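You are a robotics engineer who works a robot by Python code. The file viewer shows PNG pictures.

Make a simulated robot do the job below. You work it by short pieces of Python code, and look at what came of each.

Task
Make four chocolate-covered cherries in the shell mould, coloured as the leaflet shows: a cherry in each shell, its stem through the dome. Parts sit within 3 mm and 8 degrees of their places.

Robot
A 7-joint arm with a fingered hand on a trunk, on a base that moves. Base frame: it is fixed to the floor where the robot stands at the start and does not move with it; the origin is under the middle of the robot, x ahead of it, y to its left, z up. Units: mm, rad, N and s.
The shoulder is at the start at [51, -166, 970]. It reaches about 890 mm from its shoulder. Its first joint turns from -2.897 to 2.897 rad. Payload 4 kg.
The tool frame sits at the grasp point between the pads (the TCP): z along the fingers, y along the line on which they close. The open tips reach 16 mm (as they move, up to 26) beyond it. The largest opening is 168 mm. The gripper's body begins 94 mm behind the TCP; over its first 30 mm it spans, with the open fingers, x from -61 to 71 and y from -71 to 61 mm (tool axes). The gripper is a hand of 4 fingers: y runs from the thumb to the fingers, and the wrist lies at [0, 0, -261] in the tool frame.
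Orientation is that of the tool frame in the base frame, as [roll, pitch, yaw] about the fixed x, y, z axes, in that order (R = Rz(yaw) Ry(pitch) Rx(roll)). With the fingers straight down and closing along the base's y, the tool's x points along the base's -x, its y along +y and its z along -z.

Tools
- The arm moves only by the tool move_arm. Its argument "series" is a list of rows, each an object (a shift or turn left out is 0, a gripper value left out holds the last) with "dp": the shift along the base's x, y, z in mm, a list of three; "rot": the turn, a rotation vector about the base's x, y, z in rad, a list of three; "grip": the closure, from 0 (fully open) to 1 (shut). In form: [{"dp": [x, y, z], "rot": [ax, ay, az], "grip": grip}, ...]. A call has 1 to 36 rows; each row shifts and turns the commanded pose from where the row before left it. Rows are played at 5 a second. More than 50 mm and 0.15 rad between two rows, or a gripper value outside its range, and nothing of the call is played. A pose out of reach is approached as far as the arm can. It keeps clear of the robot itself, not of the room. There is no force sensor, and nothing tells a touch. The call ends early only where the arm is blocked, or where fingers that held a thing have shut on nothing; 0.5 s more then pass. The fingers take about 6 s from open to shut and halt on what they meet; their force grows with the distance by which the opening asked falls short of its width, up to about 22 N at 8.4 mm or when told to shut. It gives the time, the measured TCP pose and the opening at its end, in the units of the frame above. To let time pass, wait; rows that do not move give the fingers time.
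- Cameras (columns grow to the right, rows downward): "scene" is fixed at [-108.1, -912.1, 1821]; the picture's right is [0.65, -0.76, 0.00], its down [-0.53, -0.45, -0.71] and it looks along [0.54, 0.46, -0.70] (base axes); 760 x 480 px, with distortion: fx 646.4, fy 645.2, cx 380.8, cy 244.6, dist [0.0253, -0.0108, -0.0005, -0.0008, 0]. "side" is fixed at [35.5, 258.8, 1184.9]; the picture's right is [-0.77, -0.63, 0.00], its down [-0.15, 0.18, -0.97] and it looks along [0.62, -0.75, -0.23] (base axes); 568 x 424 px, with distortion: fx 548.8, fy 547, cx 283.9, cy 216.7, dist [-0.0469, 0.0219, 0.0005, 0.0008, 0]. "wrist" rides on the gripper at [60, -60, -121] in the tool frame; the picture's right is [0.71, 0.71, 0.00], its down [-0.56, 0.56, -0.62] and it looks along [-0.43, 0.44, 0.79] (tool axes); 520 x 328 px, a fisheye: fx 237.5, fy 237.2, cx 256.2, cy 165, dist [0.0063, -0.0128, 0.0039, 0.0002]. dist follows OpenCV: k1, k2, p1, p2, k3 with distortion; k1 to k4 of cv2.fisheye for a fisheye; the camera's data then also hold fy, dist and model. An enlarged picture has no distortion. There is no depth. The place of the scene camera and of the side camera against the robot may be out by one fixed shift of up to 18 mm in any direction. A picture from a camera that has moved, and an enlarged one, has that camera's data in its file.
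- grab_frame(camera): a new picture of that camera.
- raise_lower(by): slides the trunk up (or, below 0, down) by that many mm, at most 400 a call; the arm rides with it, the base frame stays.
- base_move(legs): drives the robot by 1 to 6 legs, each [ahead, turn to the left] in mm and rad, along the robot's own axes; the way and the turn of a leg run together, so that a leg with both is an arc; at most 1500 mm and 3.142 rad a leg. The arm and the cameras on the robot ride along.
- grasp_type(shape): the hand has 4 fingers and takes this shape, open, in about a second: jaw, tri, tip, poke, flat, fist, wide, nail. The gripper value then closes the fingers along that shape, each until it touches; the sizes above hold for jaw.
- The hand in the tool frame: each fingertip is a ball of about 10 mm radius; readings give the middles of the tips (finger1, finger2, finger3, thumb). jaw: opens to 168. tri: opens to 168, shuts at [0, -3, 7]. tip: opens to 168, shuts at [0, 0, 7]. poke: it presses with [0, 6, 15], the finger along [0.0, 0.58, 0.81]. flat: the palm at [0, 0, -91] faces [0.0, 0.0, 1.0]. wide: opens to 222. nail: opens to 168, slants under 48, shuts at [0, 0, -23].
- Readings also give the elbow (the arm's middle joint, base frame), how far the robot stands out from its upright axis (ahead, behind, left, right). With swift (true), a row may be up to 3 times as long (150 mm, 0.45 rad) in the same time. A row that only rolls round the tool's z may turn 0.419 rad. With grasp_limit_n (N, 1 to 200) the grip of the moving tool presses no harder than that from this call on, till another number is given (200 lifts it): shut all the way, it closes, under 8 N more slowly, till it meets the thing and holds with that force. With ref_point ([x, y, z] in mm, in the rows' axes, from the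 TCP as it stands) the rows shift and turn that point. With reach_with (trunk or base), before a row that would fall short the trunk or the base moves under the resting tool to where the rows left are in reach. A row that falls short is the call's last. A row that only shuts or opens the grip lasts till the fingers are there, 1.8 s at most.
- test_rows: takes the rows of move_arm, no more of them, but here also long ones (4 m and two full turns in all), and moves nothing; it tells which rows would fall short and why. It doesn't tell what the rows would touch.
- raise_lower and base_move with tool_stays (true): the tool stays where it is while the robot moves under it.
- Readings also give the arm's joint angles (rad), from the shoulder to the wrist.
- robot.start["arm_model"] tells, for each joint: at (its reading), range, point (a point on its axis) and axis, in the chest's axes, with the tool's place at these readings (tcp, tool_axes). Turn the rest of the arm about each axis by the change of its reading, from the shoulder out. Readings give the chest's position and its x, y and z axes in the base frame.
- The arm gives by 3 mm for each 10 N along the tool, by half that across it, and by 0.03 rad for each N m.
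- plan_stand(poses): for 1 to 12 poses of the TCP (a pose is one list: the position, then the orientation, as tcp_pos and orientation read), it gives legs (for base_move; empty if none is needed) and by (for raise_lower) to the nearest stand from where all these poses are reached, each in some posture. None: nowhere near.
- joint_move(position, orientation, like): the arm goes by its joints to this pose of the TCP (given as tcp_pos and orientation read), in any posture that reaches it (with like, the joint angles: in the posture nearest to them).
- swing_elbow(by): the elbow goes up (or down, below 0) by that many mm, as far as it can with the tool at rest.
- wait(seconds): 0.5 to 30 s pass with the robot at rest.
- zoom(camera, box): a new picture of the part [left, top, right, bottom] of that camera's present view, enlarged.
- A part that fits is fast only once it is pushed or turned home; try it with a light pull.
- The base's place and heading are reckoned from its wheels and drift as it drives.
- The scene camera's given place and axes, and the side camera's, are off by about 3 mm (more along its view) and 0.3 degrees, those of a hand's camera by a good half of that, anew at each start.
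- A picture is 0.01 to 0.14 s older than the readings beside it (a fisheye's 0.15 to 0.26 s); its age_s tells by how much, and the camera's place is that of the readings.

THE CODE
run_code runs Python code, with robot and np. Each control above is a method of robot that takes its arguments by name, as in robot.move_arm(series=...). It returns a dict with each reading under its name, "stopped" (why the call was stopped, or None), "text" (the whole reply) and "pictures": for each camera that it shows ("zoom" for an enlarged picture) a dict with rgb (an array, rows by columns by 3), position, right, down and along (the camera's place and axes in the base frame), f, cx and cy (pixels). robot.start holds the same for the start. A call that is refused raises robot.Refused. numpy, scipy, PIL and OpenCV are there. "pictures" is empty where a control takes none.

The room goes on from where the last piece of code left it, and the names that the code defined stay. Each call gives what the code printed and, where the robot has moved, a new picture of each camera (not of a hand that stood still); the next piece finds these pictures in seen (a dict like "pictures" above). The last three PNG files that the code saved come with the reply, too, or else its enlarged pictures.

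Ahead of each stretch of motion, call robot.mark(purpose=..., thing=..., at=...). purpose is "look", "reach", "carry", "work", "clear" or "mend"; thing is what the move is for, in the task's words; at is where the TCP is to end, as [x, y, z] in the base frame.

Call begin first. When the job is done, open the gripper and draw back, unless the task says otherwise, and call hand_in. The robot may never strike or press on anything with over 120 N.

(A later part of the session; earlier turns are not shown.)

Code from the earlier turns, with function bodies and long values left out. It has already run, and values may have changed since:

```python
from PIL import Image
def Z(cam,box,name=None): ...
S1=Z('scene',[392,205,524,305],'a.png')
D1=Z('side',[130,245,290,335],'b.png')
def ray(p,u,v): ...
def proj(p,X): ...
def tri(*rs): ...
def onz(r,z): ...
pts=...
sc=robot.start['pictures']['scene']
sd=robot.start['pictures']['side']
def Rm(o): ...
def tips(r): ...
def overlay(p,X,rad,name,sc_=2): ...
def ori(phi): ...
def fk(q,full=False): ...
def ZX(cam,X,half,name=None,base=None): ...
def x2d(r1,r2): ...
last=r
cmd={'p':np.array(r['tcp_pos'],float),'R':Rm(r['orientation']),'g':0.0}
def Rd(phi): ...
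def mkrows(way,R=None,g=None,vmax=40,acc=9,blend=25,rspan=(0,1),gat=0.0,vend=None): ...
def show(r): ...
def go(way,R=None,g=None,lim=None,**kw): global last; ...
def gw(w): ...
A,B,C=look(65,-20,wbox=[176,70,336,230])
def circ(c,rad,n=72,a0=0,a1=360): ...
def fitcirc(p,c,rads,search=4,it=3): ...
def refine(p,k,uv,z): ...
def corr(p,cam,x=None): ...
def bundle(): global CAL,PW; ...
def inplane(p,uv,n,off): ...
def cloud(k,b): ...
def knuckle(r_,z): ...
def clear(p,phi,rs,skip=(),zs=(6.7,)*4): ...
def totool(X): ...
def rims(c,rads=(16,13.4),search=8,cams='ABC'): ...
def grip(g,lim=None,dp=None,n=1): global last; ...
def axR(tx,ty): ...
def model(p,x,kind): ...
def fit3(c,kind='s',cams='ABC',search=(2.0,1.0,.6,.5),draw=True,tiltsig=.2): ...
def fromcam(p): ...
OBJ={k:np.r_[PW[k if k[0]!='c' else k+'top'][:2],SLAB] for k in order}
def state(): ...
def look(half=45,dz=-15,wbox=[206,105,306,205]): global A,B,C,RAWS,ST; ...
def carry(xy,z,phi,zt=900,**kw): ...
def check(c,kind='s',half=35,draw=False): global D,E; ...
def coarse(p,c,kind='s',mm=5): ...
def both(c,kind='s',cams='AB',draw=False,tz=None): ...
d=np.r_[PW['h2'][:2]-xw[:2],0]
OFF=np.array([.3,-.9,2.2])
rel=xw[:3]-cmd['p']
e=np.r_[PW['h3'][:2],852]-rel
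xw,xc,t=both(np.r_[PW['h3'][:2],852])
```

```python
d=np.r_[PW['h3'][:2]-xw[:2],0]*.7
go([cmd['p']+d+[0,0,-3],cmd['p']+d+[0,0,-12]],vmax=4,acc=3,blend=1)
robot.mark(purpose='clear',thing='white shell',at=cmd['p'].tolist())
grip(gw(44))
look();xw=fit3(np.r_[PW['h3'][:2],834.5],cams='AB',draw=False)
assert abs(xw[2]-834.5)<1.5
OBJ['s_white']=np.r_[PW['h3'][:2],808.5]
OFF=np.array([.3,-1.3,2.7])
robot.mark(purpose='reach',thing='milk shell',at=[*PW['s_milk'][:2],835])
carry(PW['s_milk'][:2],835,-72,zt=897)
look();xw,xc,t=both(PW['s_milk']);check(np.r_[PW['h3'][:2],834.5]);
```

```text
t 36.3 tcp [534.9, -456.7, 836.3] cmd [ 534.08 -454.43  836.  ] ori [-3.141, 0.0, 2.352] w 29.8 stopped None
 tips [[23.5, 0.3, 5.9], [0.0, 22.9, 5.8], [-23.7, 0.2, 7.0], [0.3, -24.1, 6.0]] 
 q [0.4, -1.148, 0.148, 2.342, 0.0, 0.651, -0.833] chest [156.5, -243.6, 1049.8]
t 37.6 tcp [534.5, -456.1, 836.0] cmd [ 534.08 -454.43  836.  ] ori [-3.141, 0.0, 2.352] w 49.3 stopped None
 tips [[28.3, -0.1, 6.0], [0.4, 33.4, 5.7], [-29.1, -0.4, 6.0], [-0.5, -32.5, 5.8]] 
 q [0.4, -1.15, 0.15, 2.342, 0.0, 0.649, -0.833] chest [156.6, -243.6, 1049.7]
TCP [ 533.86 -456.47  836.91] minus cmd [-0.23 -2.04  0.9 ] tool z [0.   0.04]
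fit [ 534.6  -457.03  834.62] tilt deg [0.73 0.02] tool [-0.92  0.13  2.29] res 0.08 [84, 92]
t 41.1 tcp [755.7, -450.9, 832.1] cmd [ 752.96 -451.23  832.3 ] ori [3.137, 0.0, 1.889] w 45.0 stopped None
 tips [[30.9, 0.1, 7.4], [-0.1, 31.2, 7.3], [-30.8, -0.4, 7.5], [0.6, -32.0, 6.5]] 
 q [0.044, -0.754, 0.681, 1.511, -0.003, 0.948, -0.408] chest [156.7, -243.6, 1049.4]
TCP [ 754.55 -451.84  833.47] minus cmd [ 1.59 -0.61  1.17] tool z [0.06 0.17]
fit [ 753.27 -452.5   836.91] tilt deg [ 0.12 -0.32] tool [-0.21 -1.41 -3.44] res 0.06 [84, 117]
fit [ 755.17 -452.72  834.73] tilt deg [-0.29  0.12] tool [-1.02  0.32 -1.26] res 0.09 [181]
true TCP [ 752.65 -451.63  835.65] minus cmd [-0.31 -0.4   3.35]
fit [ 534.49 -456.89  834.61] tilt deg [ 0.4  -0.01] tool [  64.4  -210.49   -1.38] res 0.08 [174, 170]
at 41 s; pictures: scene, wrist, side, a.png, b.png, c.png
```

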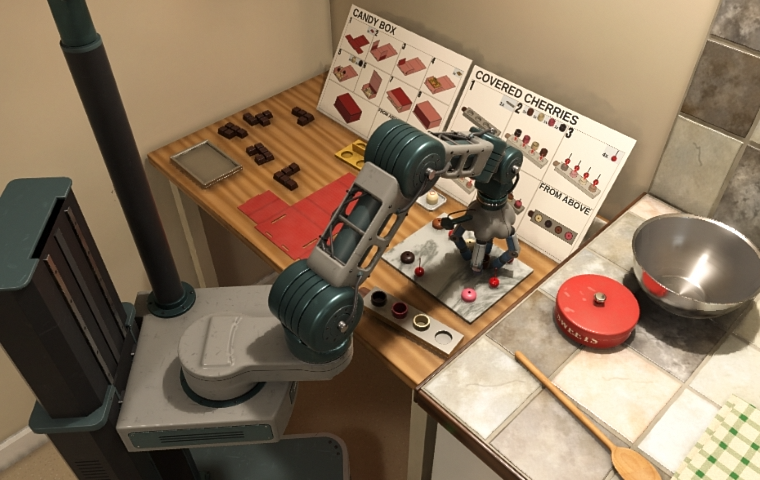

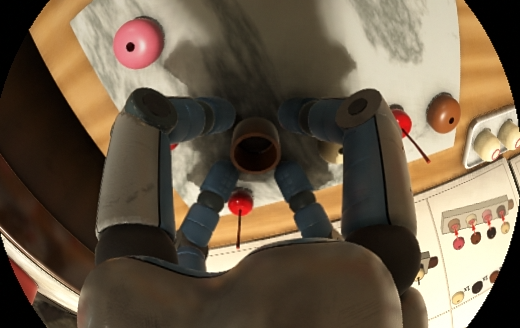

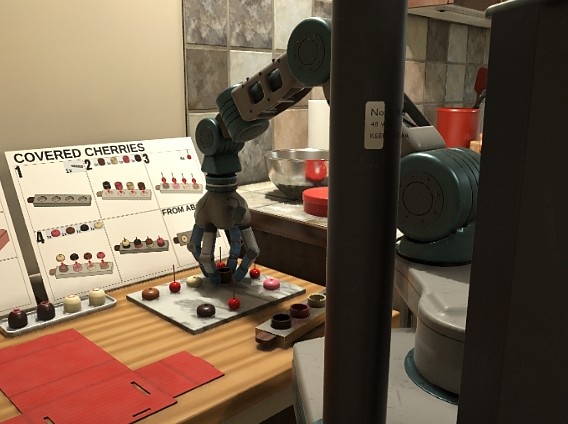

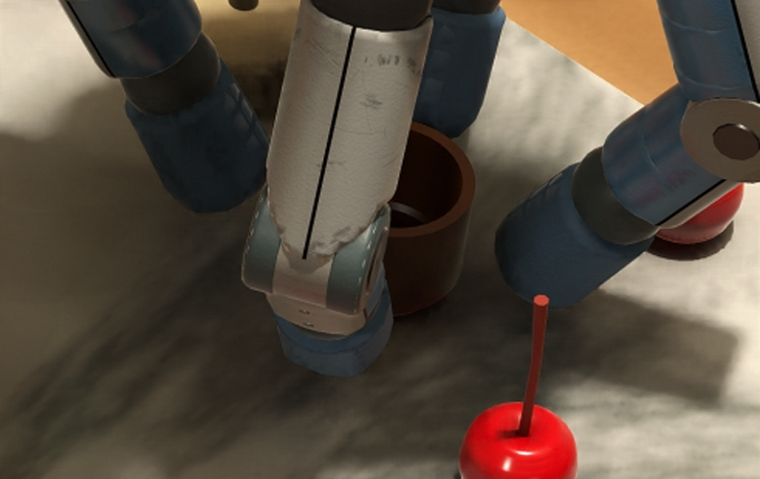

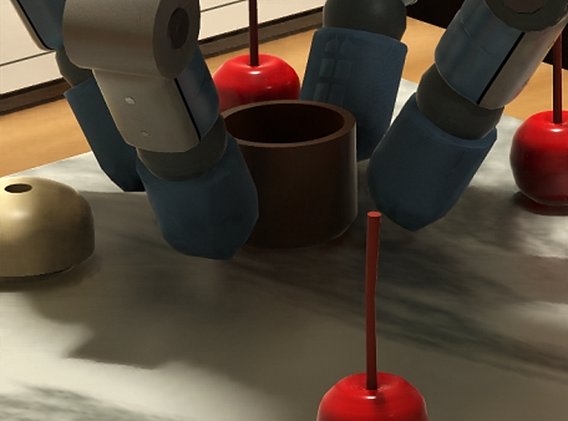

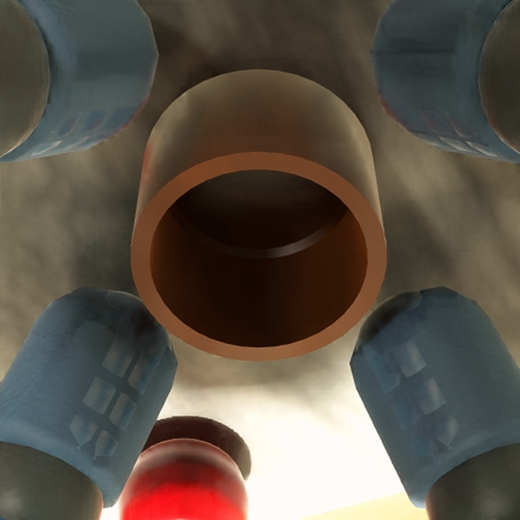

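```python
grip(gw(26),3,n=3)
look();xw,xc,t=both(PW['s_milk'])
assert last['width']>26 and np.abs(xc[3:]).max()<.08
inh=totool(xc[:3]);OFF=np.array([-.2,-2.0,2.9])
e=np.r_[PW['h4'][:2],852]-Rd(-42)@inh
robot.mark(purpose='carry',thing='milk shell',at=[e[0],e[1],838])
carry(e[:2],e[2],-42,zt=897)
look();xw,xc,t=both(np.r_[PW['h4'][:2],852],cams='A');print(PW['h4'])
```

```text
t 42.5 tcp [755.4, -451.1, 832.1] cmd [ 752.96 -451.23  832.3 ] ori [3.137, 0.0, 1.889] w 30.3 stopped None
 tips [[22.8, 0.4, 6.6], [0.3, 24.1, 6.4], [-23.0, 0.4, 6.6], [-0.1, -22.6, 5.9]] 
 q [0.045, -0.756, 0.679, 1.513, -0.003, 0.946, -0.408] chest [156.6, -243.6, 1049.4]
TCP [ 754.37 -452.04  833.38] minus cmd [ 1.42 -0.8   1.08] tool z [0.07 0.17]
fit [ 754.25 -451.49  836.88] tilt deg [ 0.97 -1.06] tool [ 0.57  0.07 -3.5 ] res 0.07 [80, 72]
fit [ 755.26 -452.13  835.46] tilt deg [-0.72  0.21] tool [-0.36  0.81 -2.08] res 0.09 [155]
true TCP [ 753.37 -451.39  834.81] minus cmd [ 0.42 -0.16  2.51]
t 45.8 tcp [537.8, -506.2, 846.5] cmd [ 537.07 -506.44  847.02] ori [-3.137, -0.003, 2.411] w 30.3 stopped None
 tips [[22.8, 0.4, 6.6], [0.3, 24.1, 6.4], [-23.0, 0.4, 6.6], [-0.1, -22.6, 5.9]] 
 q [0.463, -1.058, 0.182, 2.251, 0.002, 0.714, -1.049] chest [156.7, -243.6, 1049.4]
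TCP [ 536.12 -506.2   847.91] minus cmd [-0.95  0.23  0.88] tool z [-0.34  0.01]
fit [ 539.06 -505.46  848.8 ] tilt deg [0.06 0.51] tool [-1.69  2.51 -0.91] res 0.08 [78]
fit [ 536.82 -505.83  850.21] tilt deg [-0.14  0.06] tool [-0.26  0.73 -2.31] res 0.09 [133]
true TCP [ 538.36 -505.83  846.49] minus cmd [ 1.29  0.6  -0.53]
[ 537.69 -508.08  821.44]
at 46 s; pictures: scene, wrist, side, a.png, b.png, c.png
```

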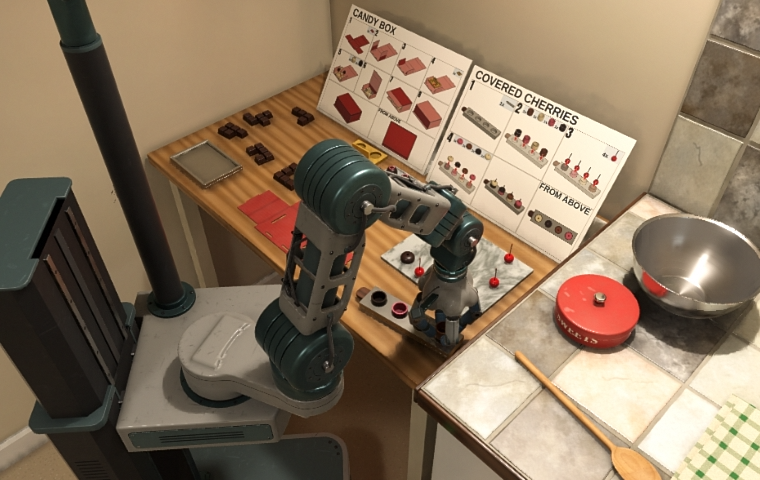

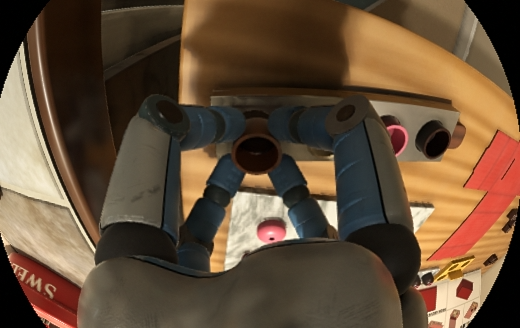

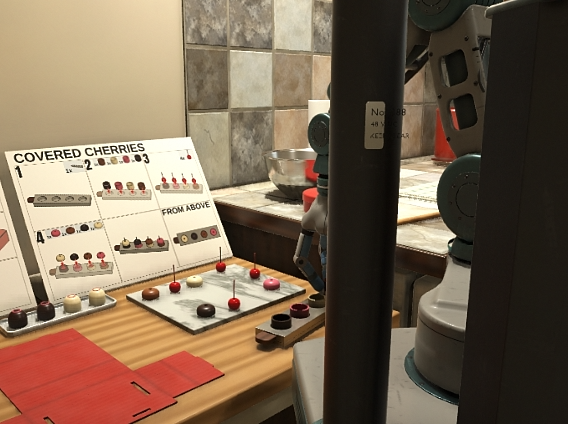

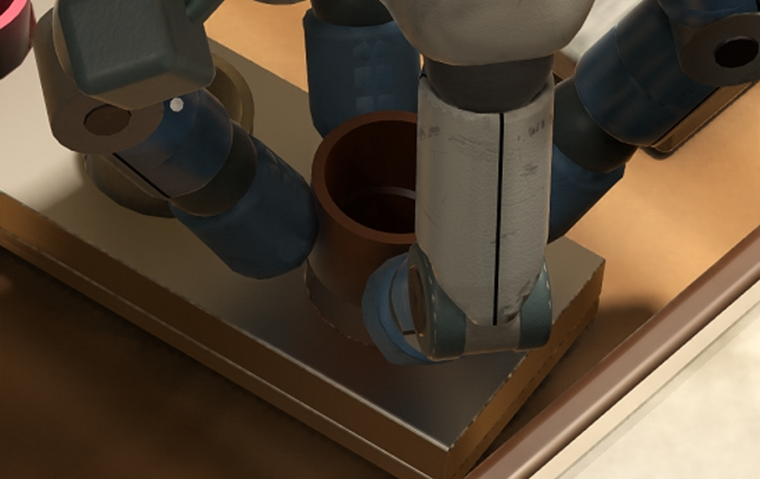

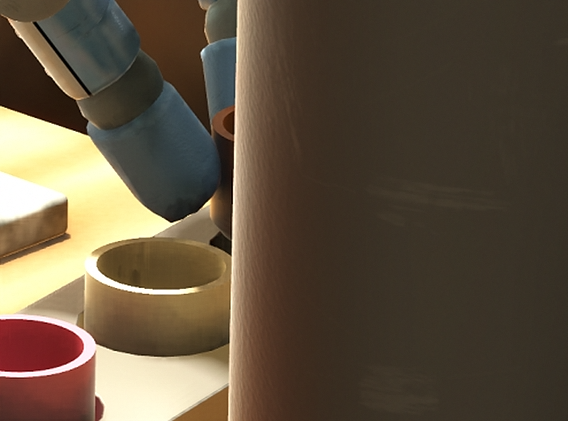

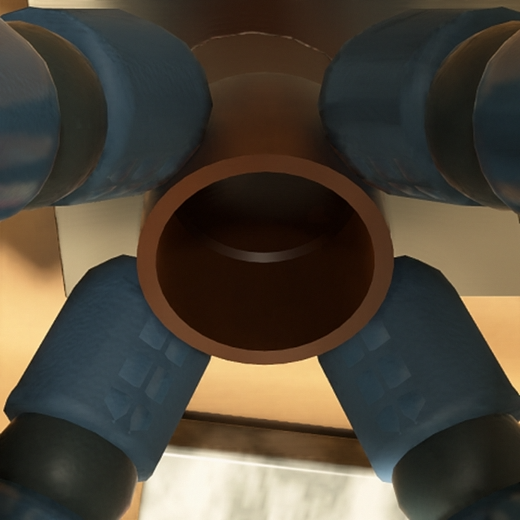

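```python
def maskmast(p):
    raw=RAWS[1];q=dict(p);im=p['rgb'].copy()
    a=proj(raw,sum(ray(sd,325.5,250)))[0];b=proj(raw,sum(ray(sd,324.5,330)))[0]
    v,u=np.mgrid[:im.shape[0],:im.shape[1]];im[u>a[0]+(v-a[1])*(b[0]-a[0])/(b[1]-a[1])+2]=(0,0,60);q['rgb']=im;return q
B=maskmast(B)
xw=fit3([536.9,-506.8,852],cams='AB',search=(1.2,.8,.6,.5))
```

```text
fit [ 537.61 -506.36  850.89] tilt deg [0.56 0.25] tool [-1.2   0.86 -2.99] res 0.07 [80, 21]
at 46 s; pictures: a.png, b.png
```

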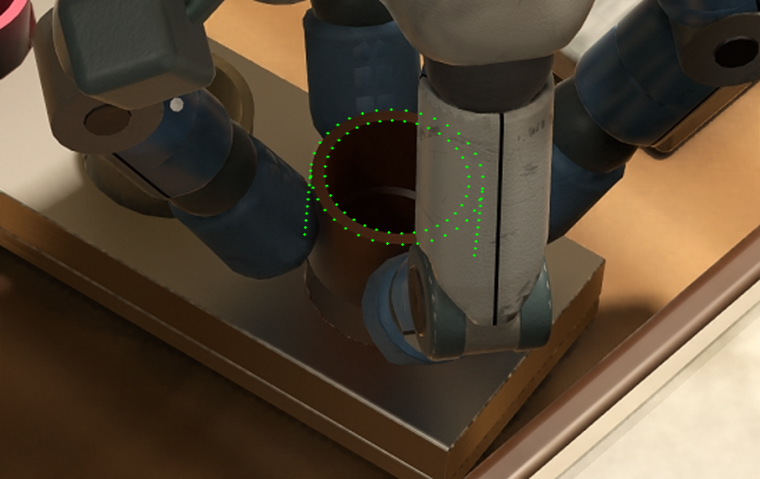

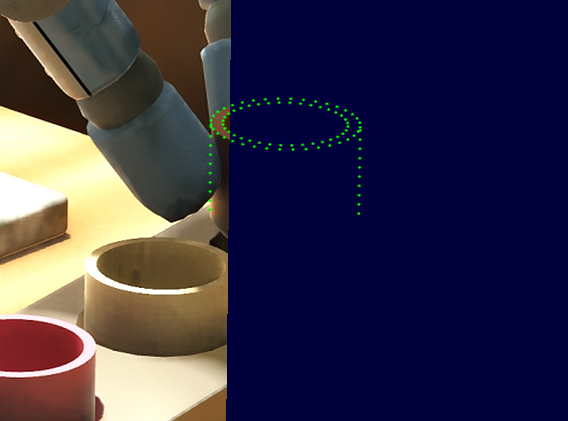

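```python
d=np.r_[PW['h4'][:2]-xw[:2],0]*.85
go([cmd['p']+d+[0,0,-2],cmd['p']+d+[0,0,-9.8]],vmax=4,acc=3,blend=1)
robot.mark(purpose='clear',thing='milk shell',at=cmd['p'].tolist())
grip(gw(44))
look();B=maskmast(B);xw=fit3(np.r_[PW['h4'][:2],834.5],cams='AB',draw=False)
OBJ['s_milk']=np.r_[PW['h4'][:2],808.5]
w=corr(robot.grab_frame(camera='wrist')['pictures']['wrist'],'wrist');Image.fromarray(w['rgb']).resize((1040,656)).save('b.png')
scc=corr(sc,'scene');print([onz(ray(scc,*uv),914) for uv in ((416,388),(530,292),(648,193))])
```

```text
t 47.0 tcp [538.9, -508.1, 836.8] cmd [ 537.14 -507.89  837.22] ori [-3.137, -0.005, 2.41] w 30.2 stopped None
 tips [[22.8, 0.4, 6.6], [-0.6, 22.9, 5.1], [-23.0, 0.4, 6.6], [-0.1, -22.6, 5.9]] 
 q [0.463, -1.051, 0.211, 2.253, 0.002, 0.682, -1.054] chest [156.5, -243.7, 1049.4]
t 48.0 tcp [538.9, -508.1, 836.8] cmd [ 537.14 -507.89  837.22] ori [-3.137, -0.005, 2.41] w 45.2 stopped None
 tips [[30.3, -0.1, 5.9], [-0.1, 31.1, 5.8], [-30.7, 0.3, 6.0], [-0.1, -31.9, 6.1]] 
 q [0.463, -1.051, 0.211, 2.253, 0.002, 0.682, -1.054] chest [156.6, -243.7, 1049.4]
TCP [ 538.75 -508.38  836.67] minus cmd [ 1.6  -0.49 -0.55] tool z [-0.23  0.11]
fit [ 538.26 -508.6   835.01] tilt deg [0.82 0.88] tool [ 0.2  -0.49  1.66] res 0.07 [104, 30]
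[array([ 364.25, -572.43,  914.  ]), array([ 665.6 , -605.99,  914.  ]), array([1079.59, -652.12,  914.  ])]
at 48 s; pictures: scene, wrist, side, a.png, c.png, b.png
```

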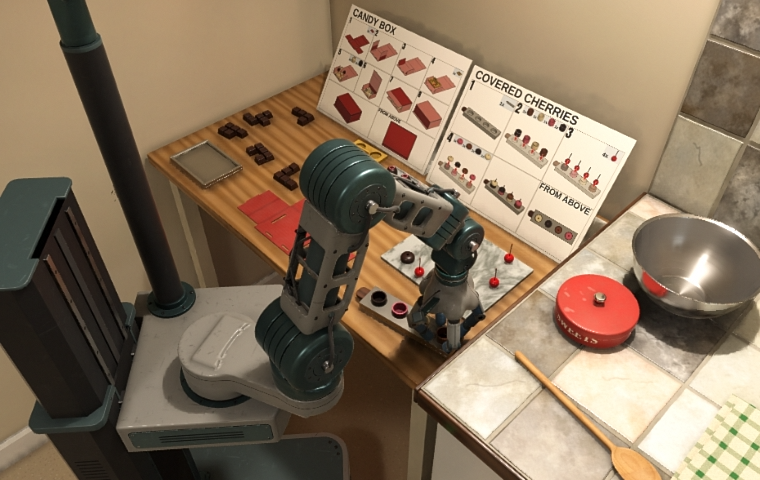

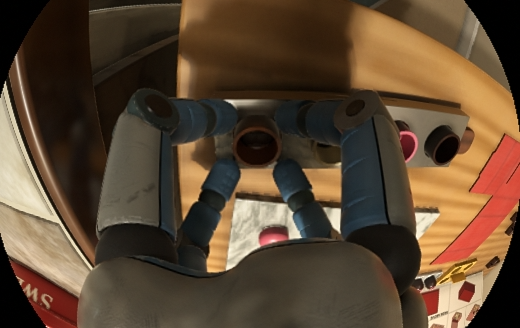

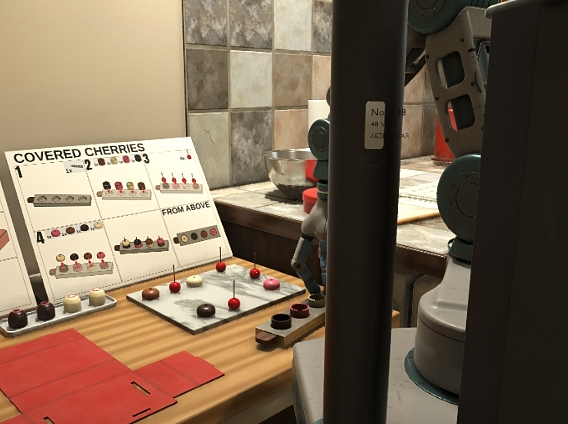

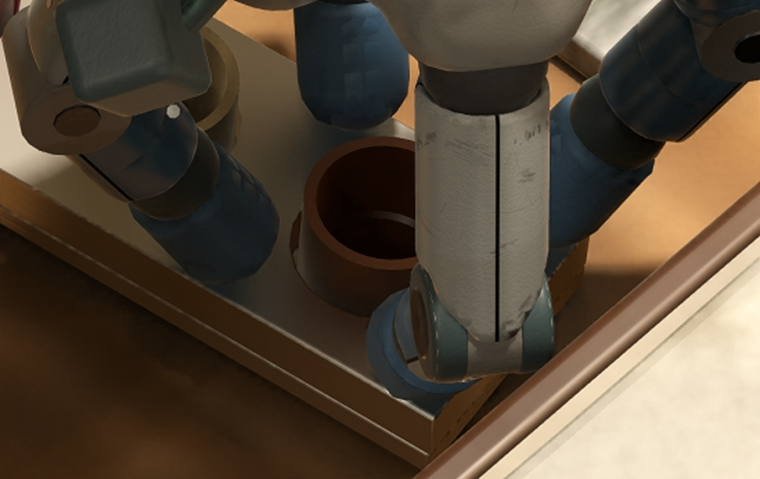

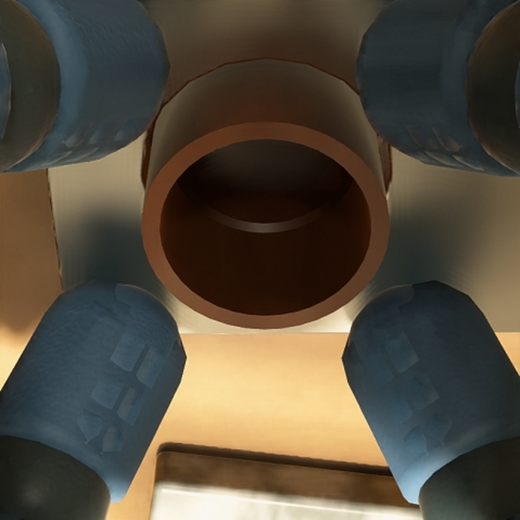

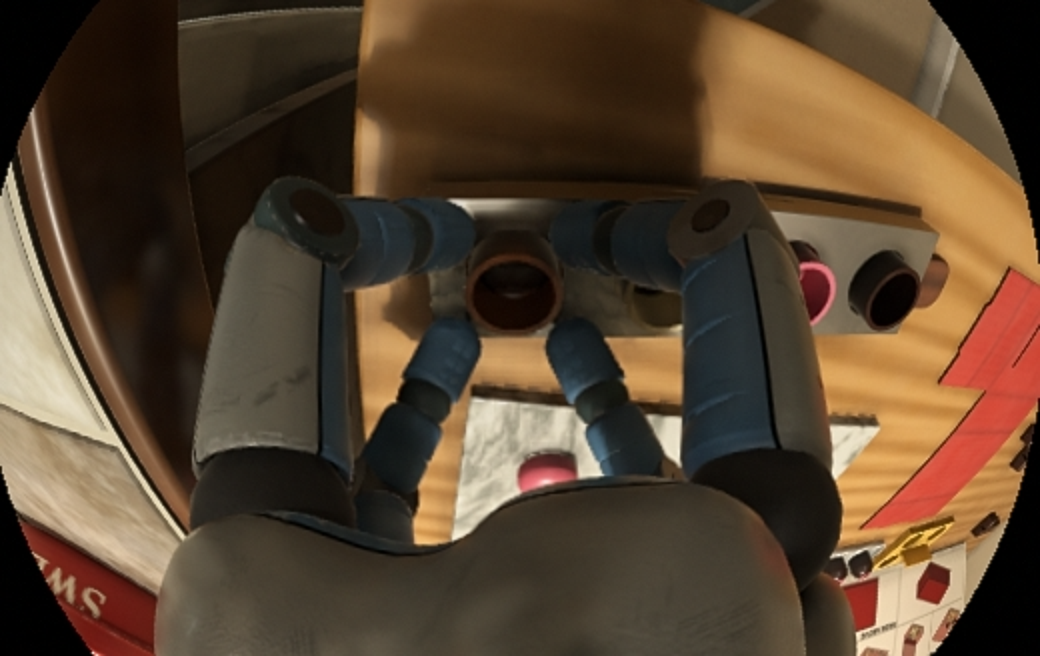

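```python
robot.mark(purpose='clear',thing='milk shell',at=[575,-450,910])
go([cmd['p']+[0,0,55],[575,-450,910]],Rd(-30),rspan=(.3,1),vmax=30,acc=7,blend=25)
OFF=np.array([.3,-.6,1.5])
robot.mark(purpose='reach',thing='cherry',at=[*PW['c2top'][:2],862])
last=robot.grasp_type(shape='tip');show(last)
go([np.r_[PW['c2top'][:2],892]-OFF],g=gw(22),vmax=6,acc=3)
look(45,-35,wbox=[196,80,316,200]);print(last['text'])
```

```text
t 50.1 tcp [576.7, -450.5, 909.5] cmd [ 575. -450.  910.] ori [-3.14, -0.002, 2.615] w 45.5 stopped None
 tips [[30.3, -0.1, 5.9], [-0.1, 31.1, 5.8], [-30.7, 0.3, 6.0], [-0.1, -31.9, 6.1]] 
 q [0.333, -1.093, 0.072, 2.121, 0.0, 0.953, -1.086] chest [156.6, -243.6, 1049.4]
t 51.0 tcp [576.8, -450.5, 909.5] cmd [ 575. -450.  910.] ori [-3.139, 0.0, 2.613] w 166.0 stopped None
 tips [[119.6, -1.2, -8.9], [-0.5, 91.1, 7.1], [-119.8, 0.2, -9.1], [-0.4, -92.2, 7.4]] 
 q [0.333, -1.093, 0.073, 2.119, 0.0, 0.951, -1.086] chest [156.6, -243.6, 1049.4]
t 55.3 tcp [642.4, -366.9, 889.3] cmd [ 642.09 -367.27  890.5 ] ori [-3.138, 0.0, 2.619] w 20.9 stopped None
 tips [[124.2, -0.8, -13.5], [0.1, 20.2, 7.3], [-122.9, 0.2, -12.8], [0.6, -22.1, 7.1]] 
 q [0.175, -1.138, 0.271, 1.937, 0.002, 0.937, -0.887] chest [156.6, -243.6, 1049.3]
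TCP [ 641.69 -366.18  889.64] minus cmd [-0.41  1.08 -0.86] tool z [-0.25  0.  ]
t: 55.3
tcp_pos: [642.4, -366.9, 889.3]
orientation: [-3.138, 0.0, 2.619]
width: 20.9
shape: tip
fingertips: [[124.2, -0.8, -13.5], [0.1, 20.2, 7.3], [-122.9, 0.2, -12.8], [0.6, -22.1, 7.1]]
joint angles: [0.175, -1.138, 0.271, 1.937, 0.002, 0.937, -0.887]
elbow: [396.2, -406.6, 1290.1]
joints allow a turn about the tool's z of: [4.014, -2.094]
trunk travel left (down, up): [-534.0, 56.0]
robot x, y, heading: [159.0, -245.2, -0.801]
stands out: [561.0, 261.0, 334.0, 267.0]
chest position: [156.6, -243.6, 1049.3]
chest axes: [[0.6956, -0.7184, 0.0], [0.7184, 0.6956, -0.0001], [0.0001, 0.0001, 1.0]]
at 55 s; pictures: scene, wrist, side, a.png, b.png, c.png
```

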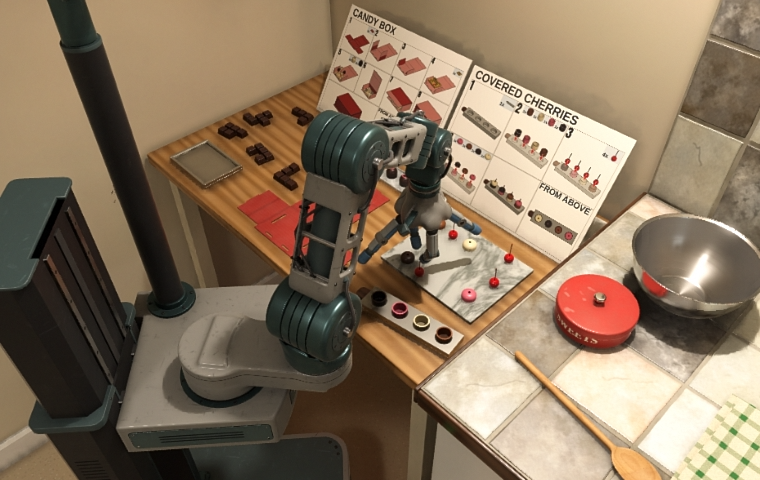

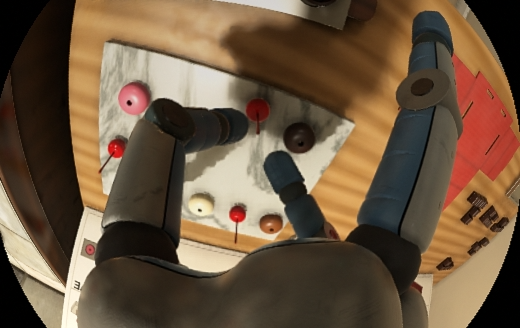

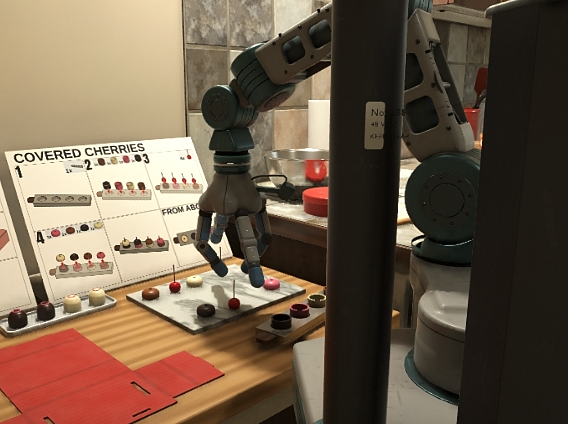

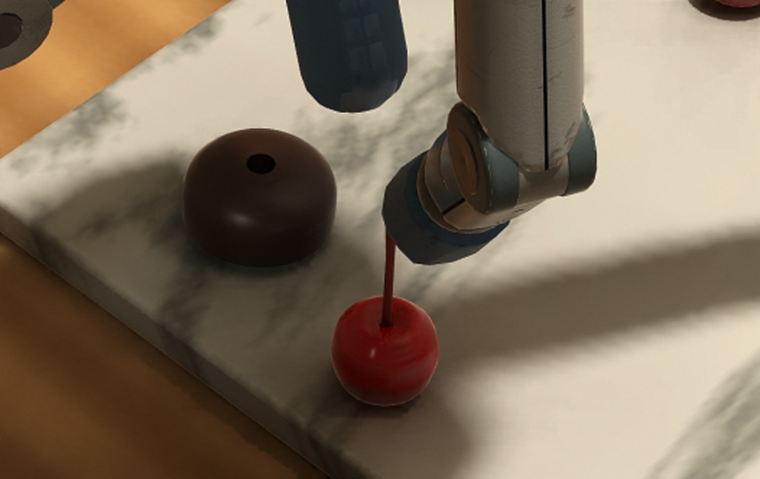

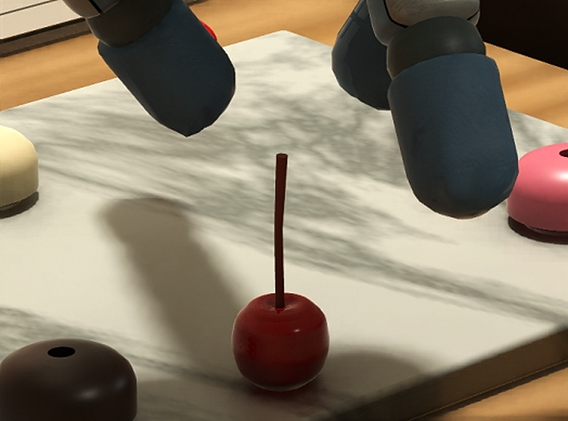

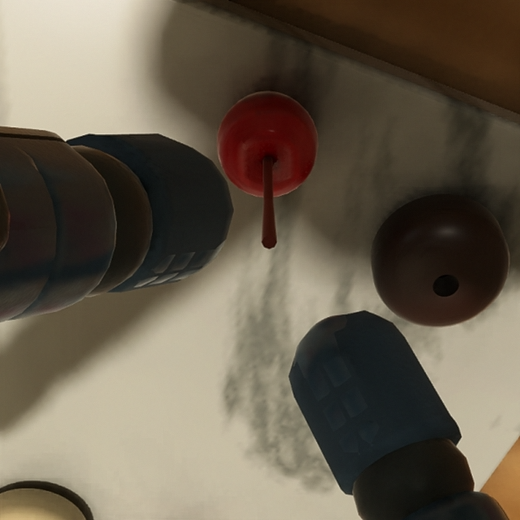

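```python
def tray(p,uv):
    o,d=ray(p,*uv);return totool(o),d@ST[1]
print([onz(tray(C,(269.5,242)),z) for z in (24,25,26,27)],onz(tray(C,(267.5,143.5)),68))
print('tip2',tri(ray(A,351,57),ray(B,188,87)),'stem base',tri(ray(A,386,323),ray(B,280,307)))
for k in ('c1','c2','c3','c4'):
    a,b=pts[k];PW[k]=tri(ray(corr(S1,'scene'),a[0]-.5,a[1]-.5),ray(corr(D1,'side'),b[0]-.5,b[1]-.5))[0];print(k,PW[k],PW[k+'top']-PW[k])
SH={}
for h in ('h1','h2','h3'): SH[h]=check(np.r_[PW[h][:2],834.5])[:3]
D=corr(ZX('scene',PW['h4']+[14,-1,10],35,None,sc),'scene');SH['h4']=fitcirc(D,np.r_[PW['h4'][:2],834.5],[16,13.4],6)[0];print(SH)
TIPR=[124,20,124,20];TIPZ=(-13,7,-13,7)
sv=dict(OBJ)
for k,h in (('c2','h1'),('c1','h2'),('c4','h3'),('c3','h4')):
    print(k,[(phi,)+clear(np.r_[PW[k][:2],862],phi,TIPR,[k],TIPZ) for phi in (-50,-40,-30,-20)])
    print(h,[(phi,)+clear(np.r_[PW[h][:2],862],phi,TIPR,[k],TIPZ) for phi in (-50,-40,-30,-20)]);OBJ[k]=np.r_[PW[h][:2],811]
OBJ=sv
```

```text
[array([ 0.93,  1.14, 24.  ]), array([ 0.53,  1.56, 25.  ]), array([ 0.12,  1.99, 26.  ]), array([-0.28,  2.41, 27.  ])] [-0.42  2.44 68.  ]
tip2 (array([ 652.55, -349.08,  884.65]), [np.float64(0.8898002572413019), np.float64(0.8898002572411733)]) stem base (array([ 643.72, -367.53,  830.25]), [np.float64(0.061544154123046424), np.float64(0.06154415412280572)])
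c1 [ 782.67 -354.65  822.96] [ 1.05 -0.02 42.62]
c2 [ 643.76 -367.31  822.58] [-1.36 -0.56 43.  ]
c3 [ 719.95 -504.56  822.66] [-0.93  0.47 42.92]
c4 [ 800.31 -490.08  822.91] [ 0.73 -0.74 42.67]
fit [ 528.03 -353.27  834.51] tilt deg [0.59 0.03] tool [104.76 -45.33  55.63] res 0.1 [170, 169]
fit [ 532.   -404.37  834.55] tilt deg [ 0.44 -0.04] tool [ 75.84 -87.65  55.57] res 0.09 [180, 170]
fit [ 534.49 -456.88  834.61] tilt deg [ 0.39 -0.05] tool [  47.52 -131.94   55.5 ] res 0.08 [169, 165]
{'h1': array([ 528.03, -353.27,  834.51]), 'h2': array([ 532.  , -404.37,  834.55]), 'h3': array([ 534.49, -456.88,  834.61]), 'h4': array([ 538.55, -508.27,  834.5 ])}
c2 [(-50, 24.9, 'd_dark'), (-40, 23.8, 'd_dark'), (-30, 23.1, 'd_dark'), (-20, 23.0, 'd_dark')]
h1 [(-50, 9.9, 's_dark'), (-40, 9.9, 's_dark'), (-30, 9.9, 's_dark'), (-20, 9.9, 's_dark')]
c1 [(-50, 25.0, 'd_milk'), (-40, 23.6, 'd_milk'), (-30, 22.5, 'd_milk'), (-20, 21.6, 'd_white')]
h2 [(-50, 10.4, 's_pink'), (-40, 10.4, 's_pink'), (-30, 10.4, 's_pink'), (-20, 10.4, 's_pink')]
c4 [(-50, 40.0, 'c3'), (-40, 46.7, 'c3'), (-30, 53.6, 'c3'), (-20, 46.8, 'd_pink')]
h3 [(-50, 10.4, 's_white'), (-40, 10.4, 's_white'), (-30, 10.4, 's_white'), (-20, 10.4, 's_white')]
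c3 [(-50, 41.4, 'd_pink'), (-40, 44.3, 'd_pink'), (-30, 47.3, 'd_pink'), (-20, 50.3, 'd_pink')]
h4 [(-50, 10.4, 's_milk'), (-40, 10.4, 's_milk'), (-30, 10.4, 's_milk'), (-20, 10.4, 's_milk')]
at 55 s; pictures: 137_zoom.png, 138_zoom.png, 139_zoom.png
```

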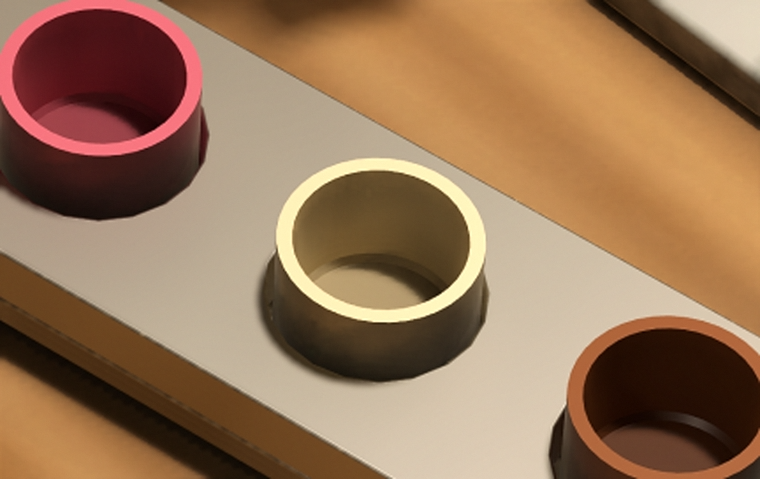

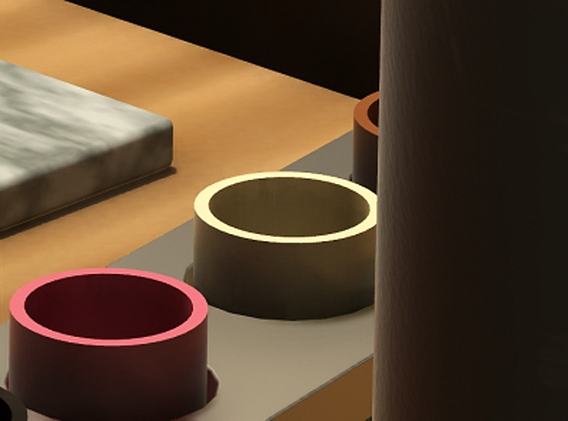

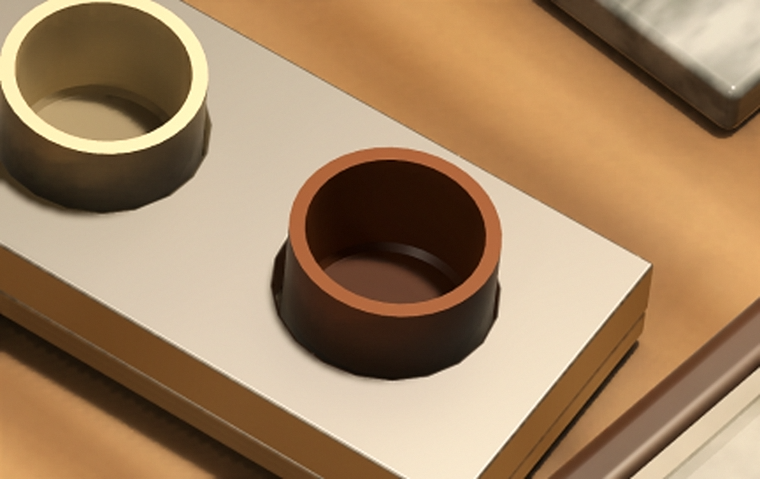

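```python
go([cmd['p']+[.9,1.2,-31]],g=gw(15),vmax=12,acc=5)
look(35,-22,wbox=[216,105,296,185])
```

```text
t 56.8 tcp [643.7, -366.2, 858.4] cmd [ 642.99 -366.07  859.5 ] ori [-3.14, 0.0, 2.619] w 13.6 stopped None
 tips [[124.0, -0.4, -12.1], [0.0, 16.4, 7.7], [-123.7, -0.2, -11.3], [-0.4, -17.5, 7.2]] 
 q [0.175, -1.14, 0.337, 1.969, 0.0, 0.838, -0.885] chest [156.6, -243.6, 1049.3]
TCP [ 643.87 -366.43  859.02] minus cmd [ 0.88 -0.36 -0.48] tool z [-0.18 -0.06]
at 57 s; pictures: scene, wrist, side, a.png, b.png, c.png
```

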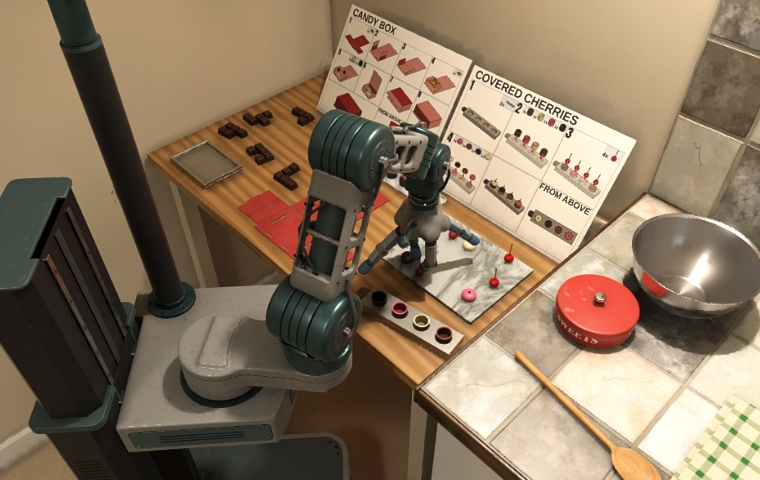

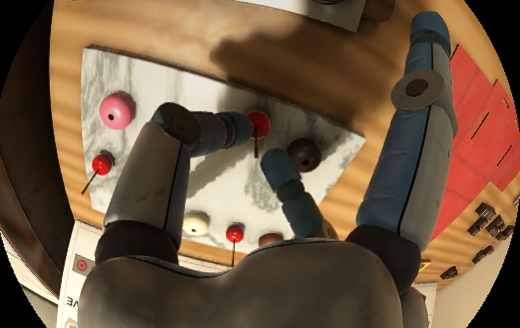

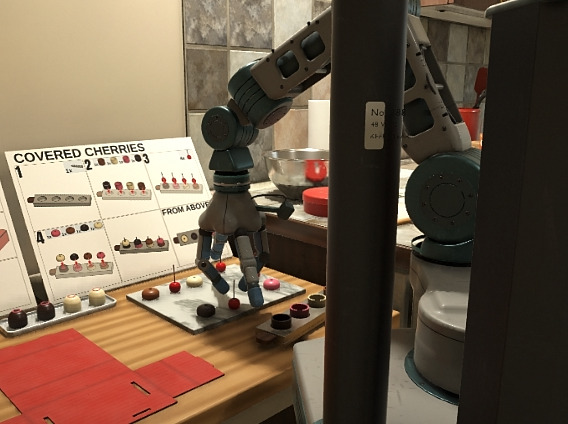

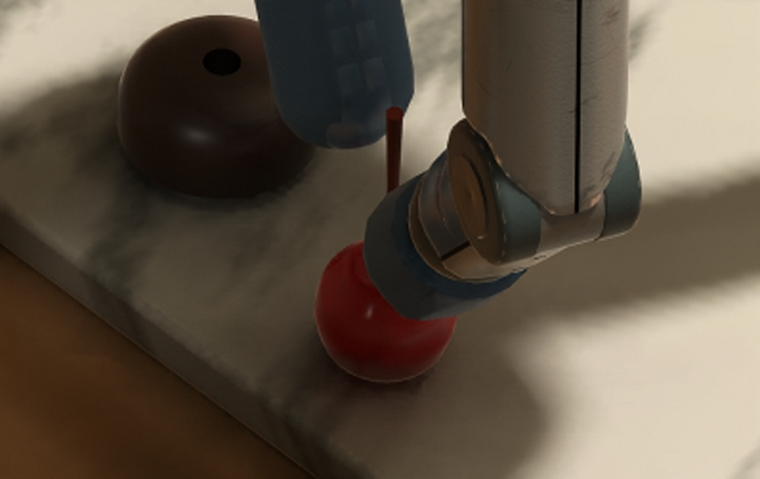

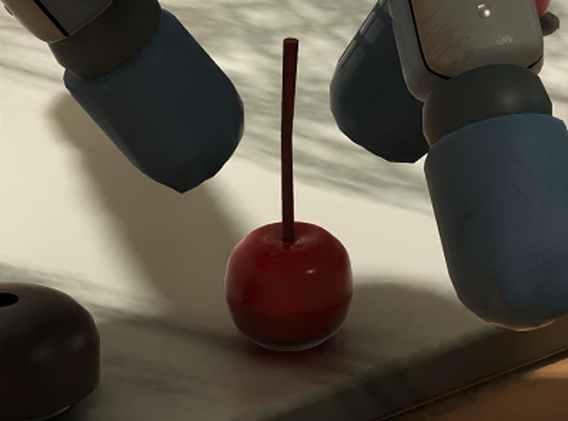

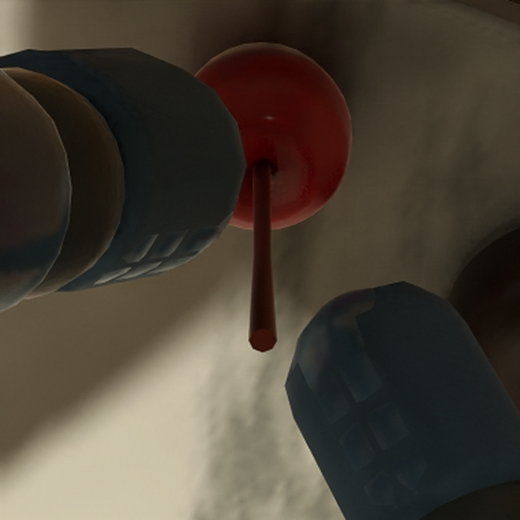

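```python
print([onz(tray(C,(262,340)),z) for z in (-6,-5,-4)])
grip(1.0,3,n=2)
look(35,-22,wbox=[216,105,296,185])
```

```text
[array([ 0.7 , -0.75, -6.  ]), array([ 0.19, -0.23, -5.  ]), array([-0.33,  0.28, -4.  ])]
t 58.1 tcp [643.6, -366.1, 858.5] cmd [ 642.99 -366.07  859.5 ] ori [-3.14, 0.0, 2.619] w 0.2 stopped None
 tips [[116.7, -0.6, -7.5], [-0.2, 10.1, 7.8], [-117.4, 0.5, -7.9], [0.3, -6.9, 7.2]] 
 q [0.175, -1.14, 0.337, 1.97, 0.0, 0.838, -0.885] chest [156.6, -243.6, 1049.3]
TCP [ 643.83 -366.33  859.06] minus cmd [ 0.84 -0.26 -0.44] tool z [-0.15 -0.06]
at 58 s; pictures: scene, wrist, side, a.png, b.png, c.png
```

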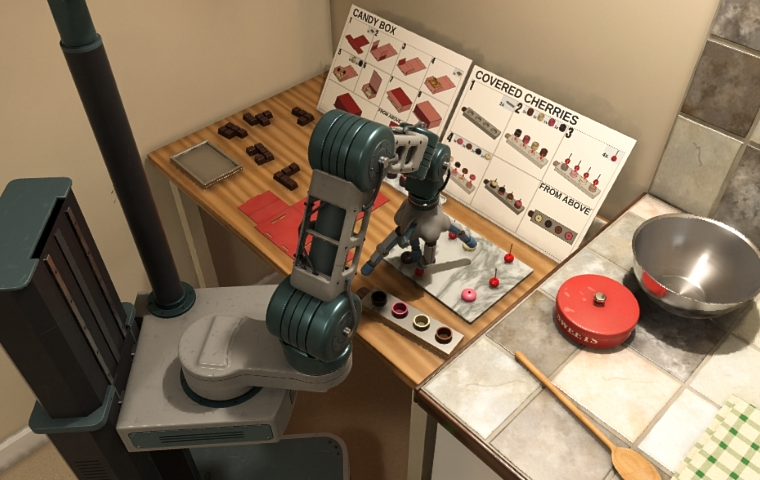

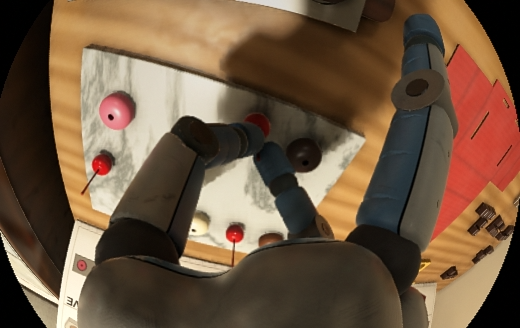

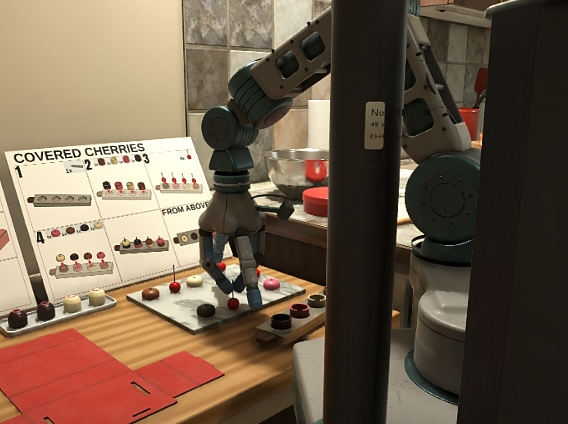

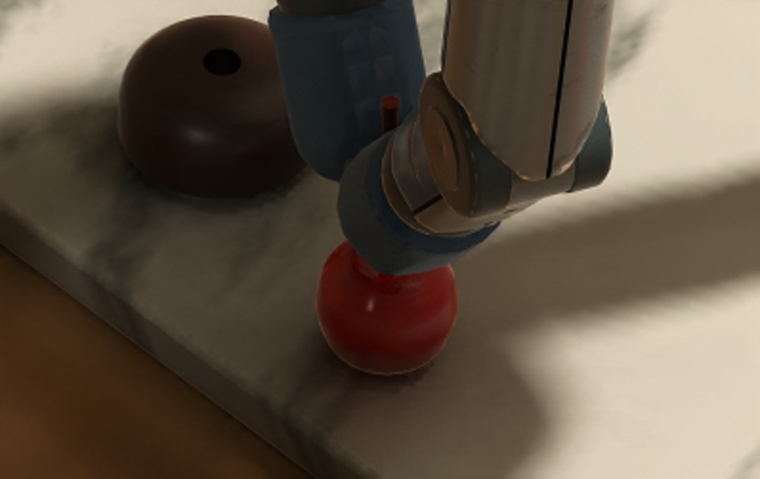

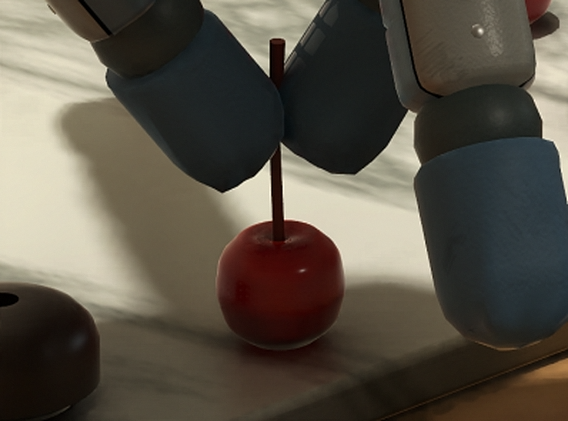

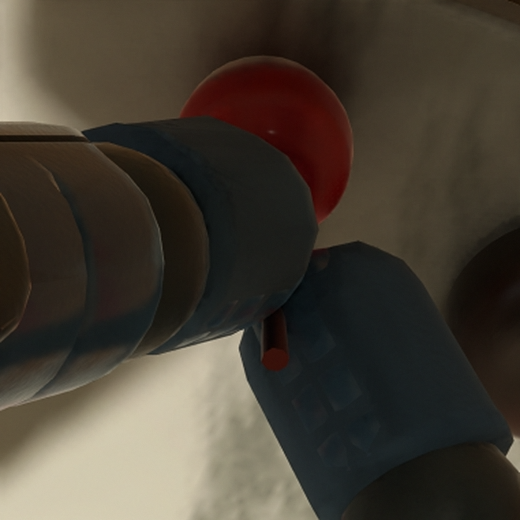

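```python
from scipy.interpolate import PchipInterpolator
def revolve(prof):
    z,r_=np.array(prof).T;zz=np.linspace(z[0],z[-1],24);rr=PchipInterpolator(z,r_)(zz);return np.vstack([circ([0,0,a],b,48) for a,b in zip(zz,rr)])
CH=revolve([(-10,5.2),(-8.5,7.4),(-6,9.3),(-3,10.4),(0,10.75),(3,10.5),(6,9.5),(8.5,7.6),(9.8,5)])
model0=model
def model(p,x,kind):
    if kind!='c': return model0(p,x,kind)
    uv=proj(p,x[:3]+CH@axR(x[3],x[4]).T);t=np.radians(np.arange(0,360,5));nr=np.c_[np.cos(t),np.sin(t)]
    return uv[(uv@nr.T).argmax(0)],nr
def cherry(c,cams='AB',draw=False):
    rs=[ray(globals()[n],*coarse(globals()[n],c,'c',5)) for n in cams]
    c0=tri(*rs)[0] if len(rs)>1 else onz(rs[0],c[2])
    return fit3(c0,'c',cams,search=(1.,.7,.5),draw=draw,tiltsig=.0005)[:3]
c=cherry(np.r_[PW['c2'][:2],821]);rel=c-cmd['p'];print(rel);CZ=c[2]
OFF=np.zeros(3);e=np.r_[SH['h1'][:2],CZ+29]-rel
robot.mark(purpose='carry',thing='cherry',at=[e[0],e[1],860])
carry(e[:2],e[2],-30,zt=900,vmax=25,acc=5,vend=5)
look(40,-35,wbox=[216,90,306,180]);c=cherry(cmd['p']+rel,draw=True);print(c-SH['h1'])
```

```text
fit [ 644.8  -366.54  822.75] tilt deg [ 0. -0.] tool [-1.01  0.38 36.31] res 0.13 [49, 48]
[  1.81  -0.47 -36.75]
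t 60.6 tcp [525.4, -352.2, 888.1] cmd [ 526.23 -352.79  888.5 ] ori [-3.14, 0.0, 2.619] w 0.2 stopped None
 tips [[117.2, 0.6, -6.0], [-0.2, 10.1, 7.8], [-117.4, -0.2, -5.5], [0.3, -6.9, 7.2]] 
 q [0.269, -1.384, -0.047, 2.346, 0.0, 0.845, -0.735] chest [156.8, -243.6, 1049.3]
TCP [ 525.52 -352.73  890.02] minus cmd [-0.7   0.06  1.52] tool z [-0.15 -0.16]
fit [ 528.31 -352.88  852.39] tilt deg [ 0. -0.] tool [-2.52  1.41 37.63] res 0.11 [52, 59]
[ 0.27  0.39 17.87]
at 61 s; pictures: scene, wrist, side, c.png, a.png, b.png
```

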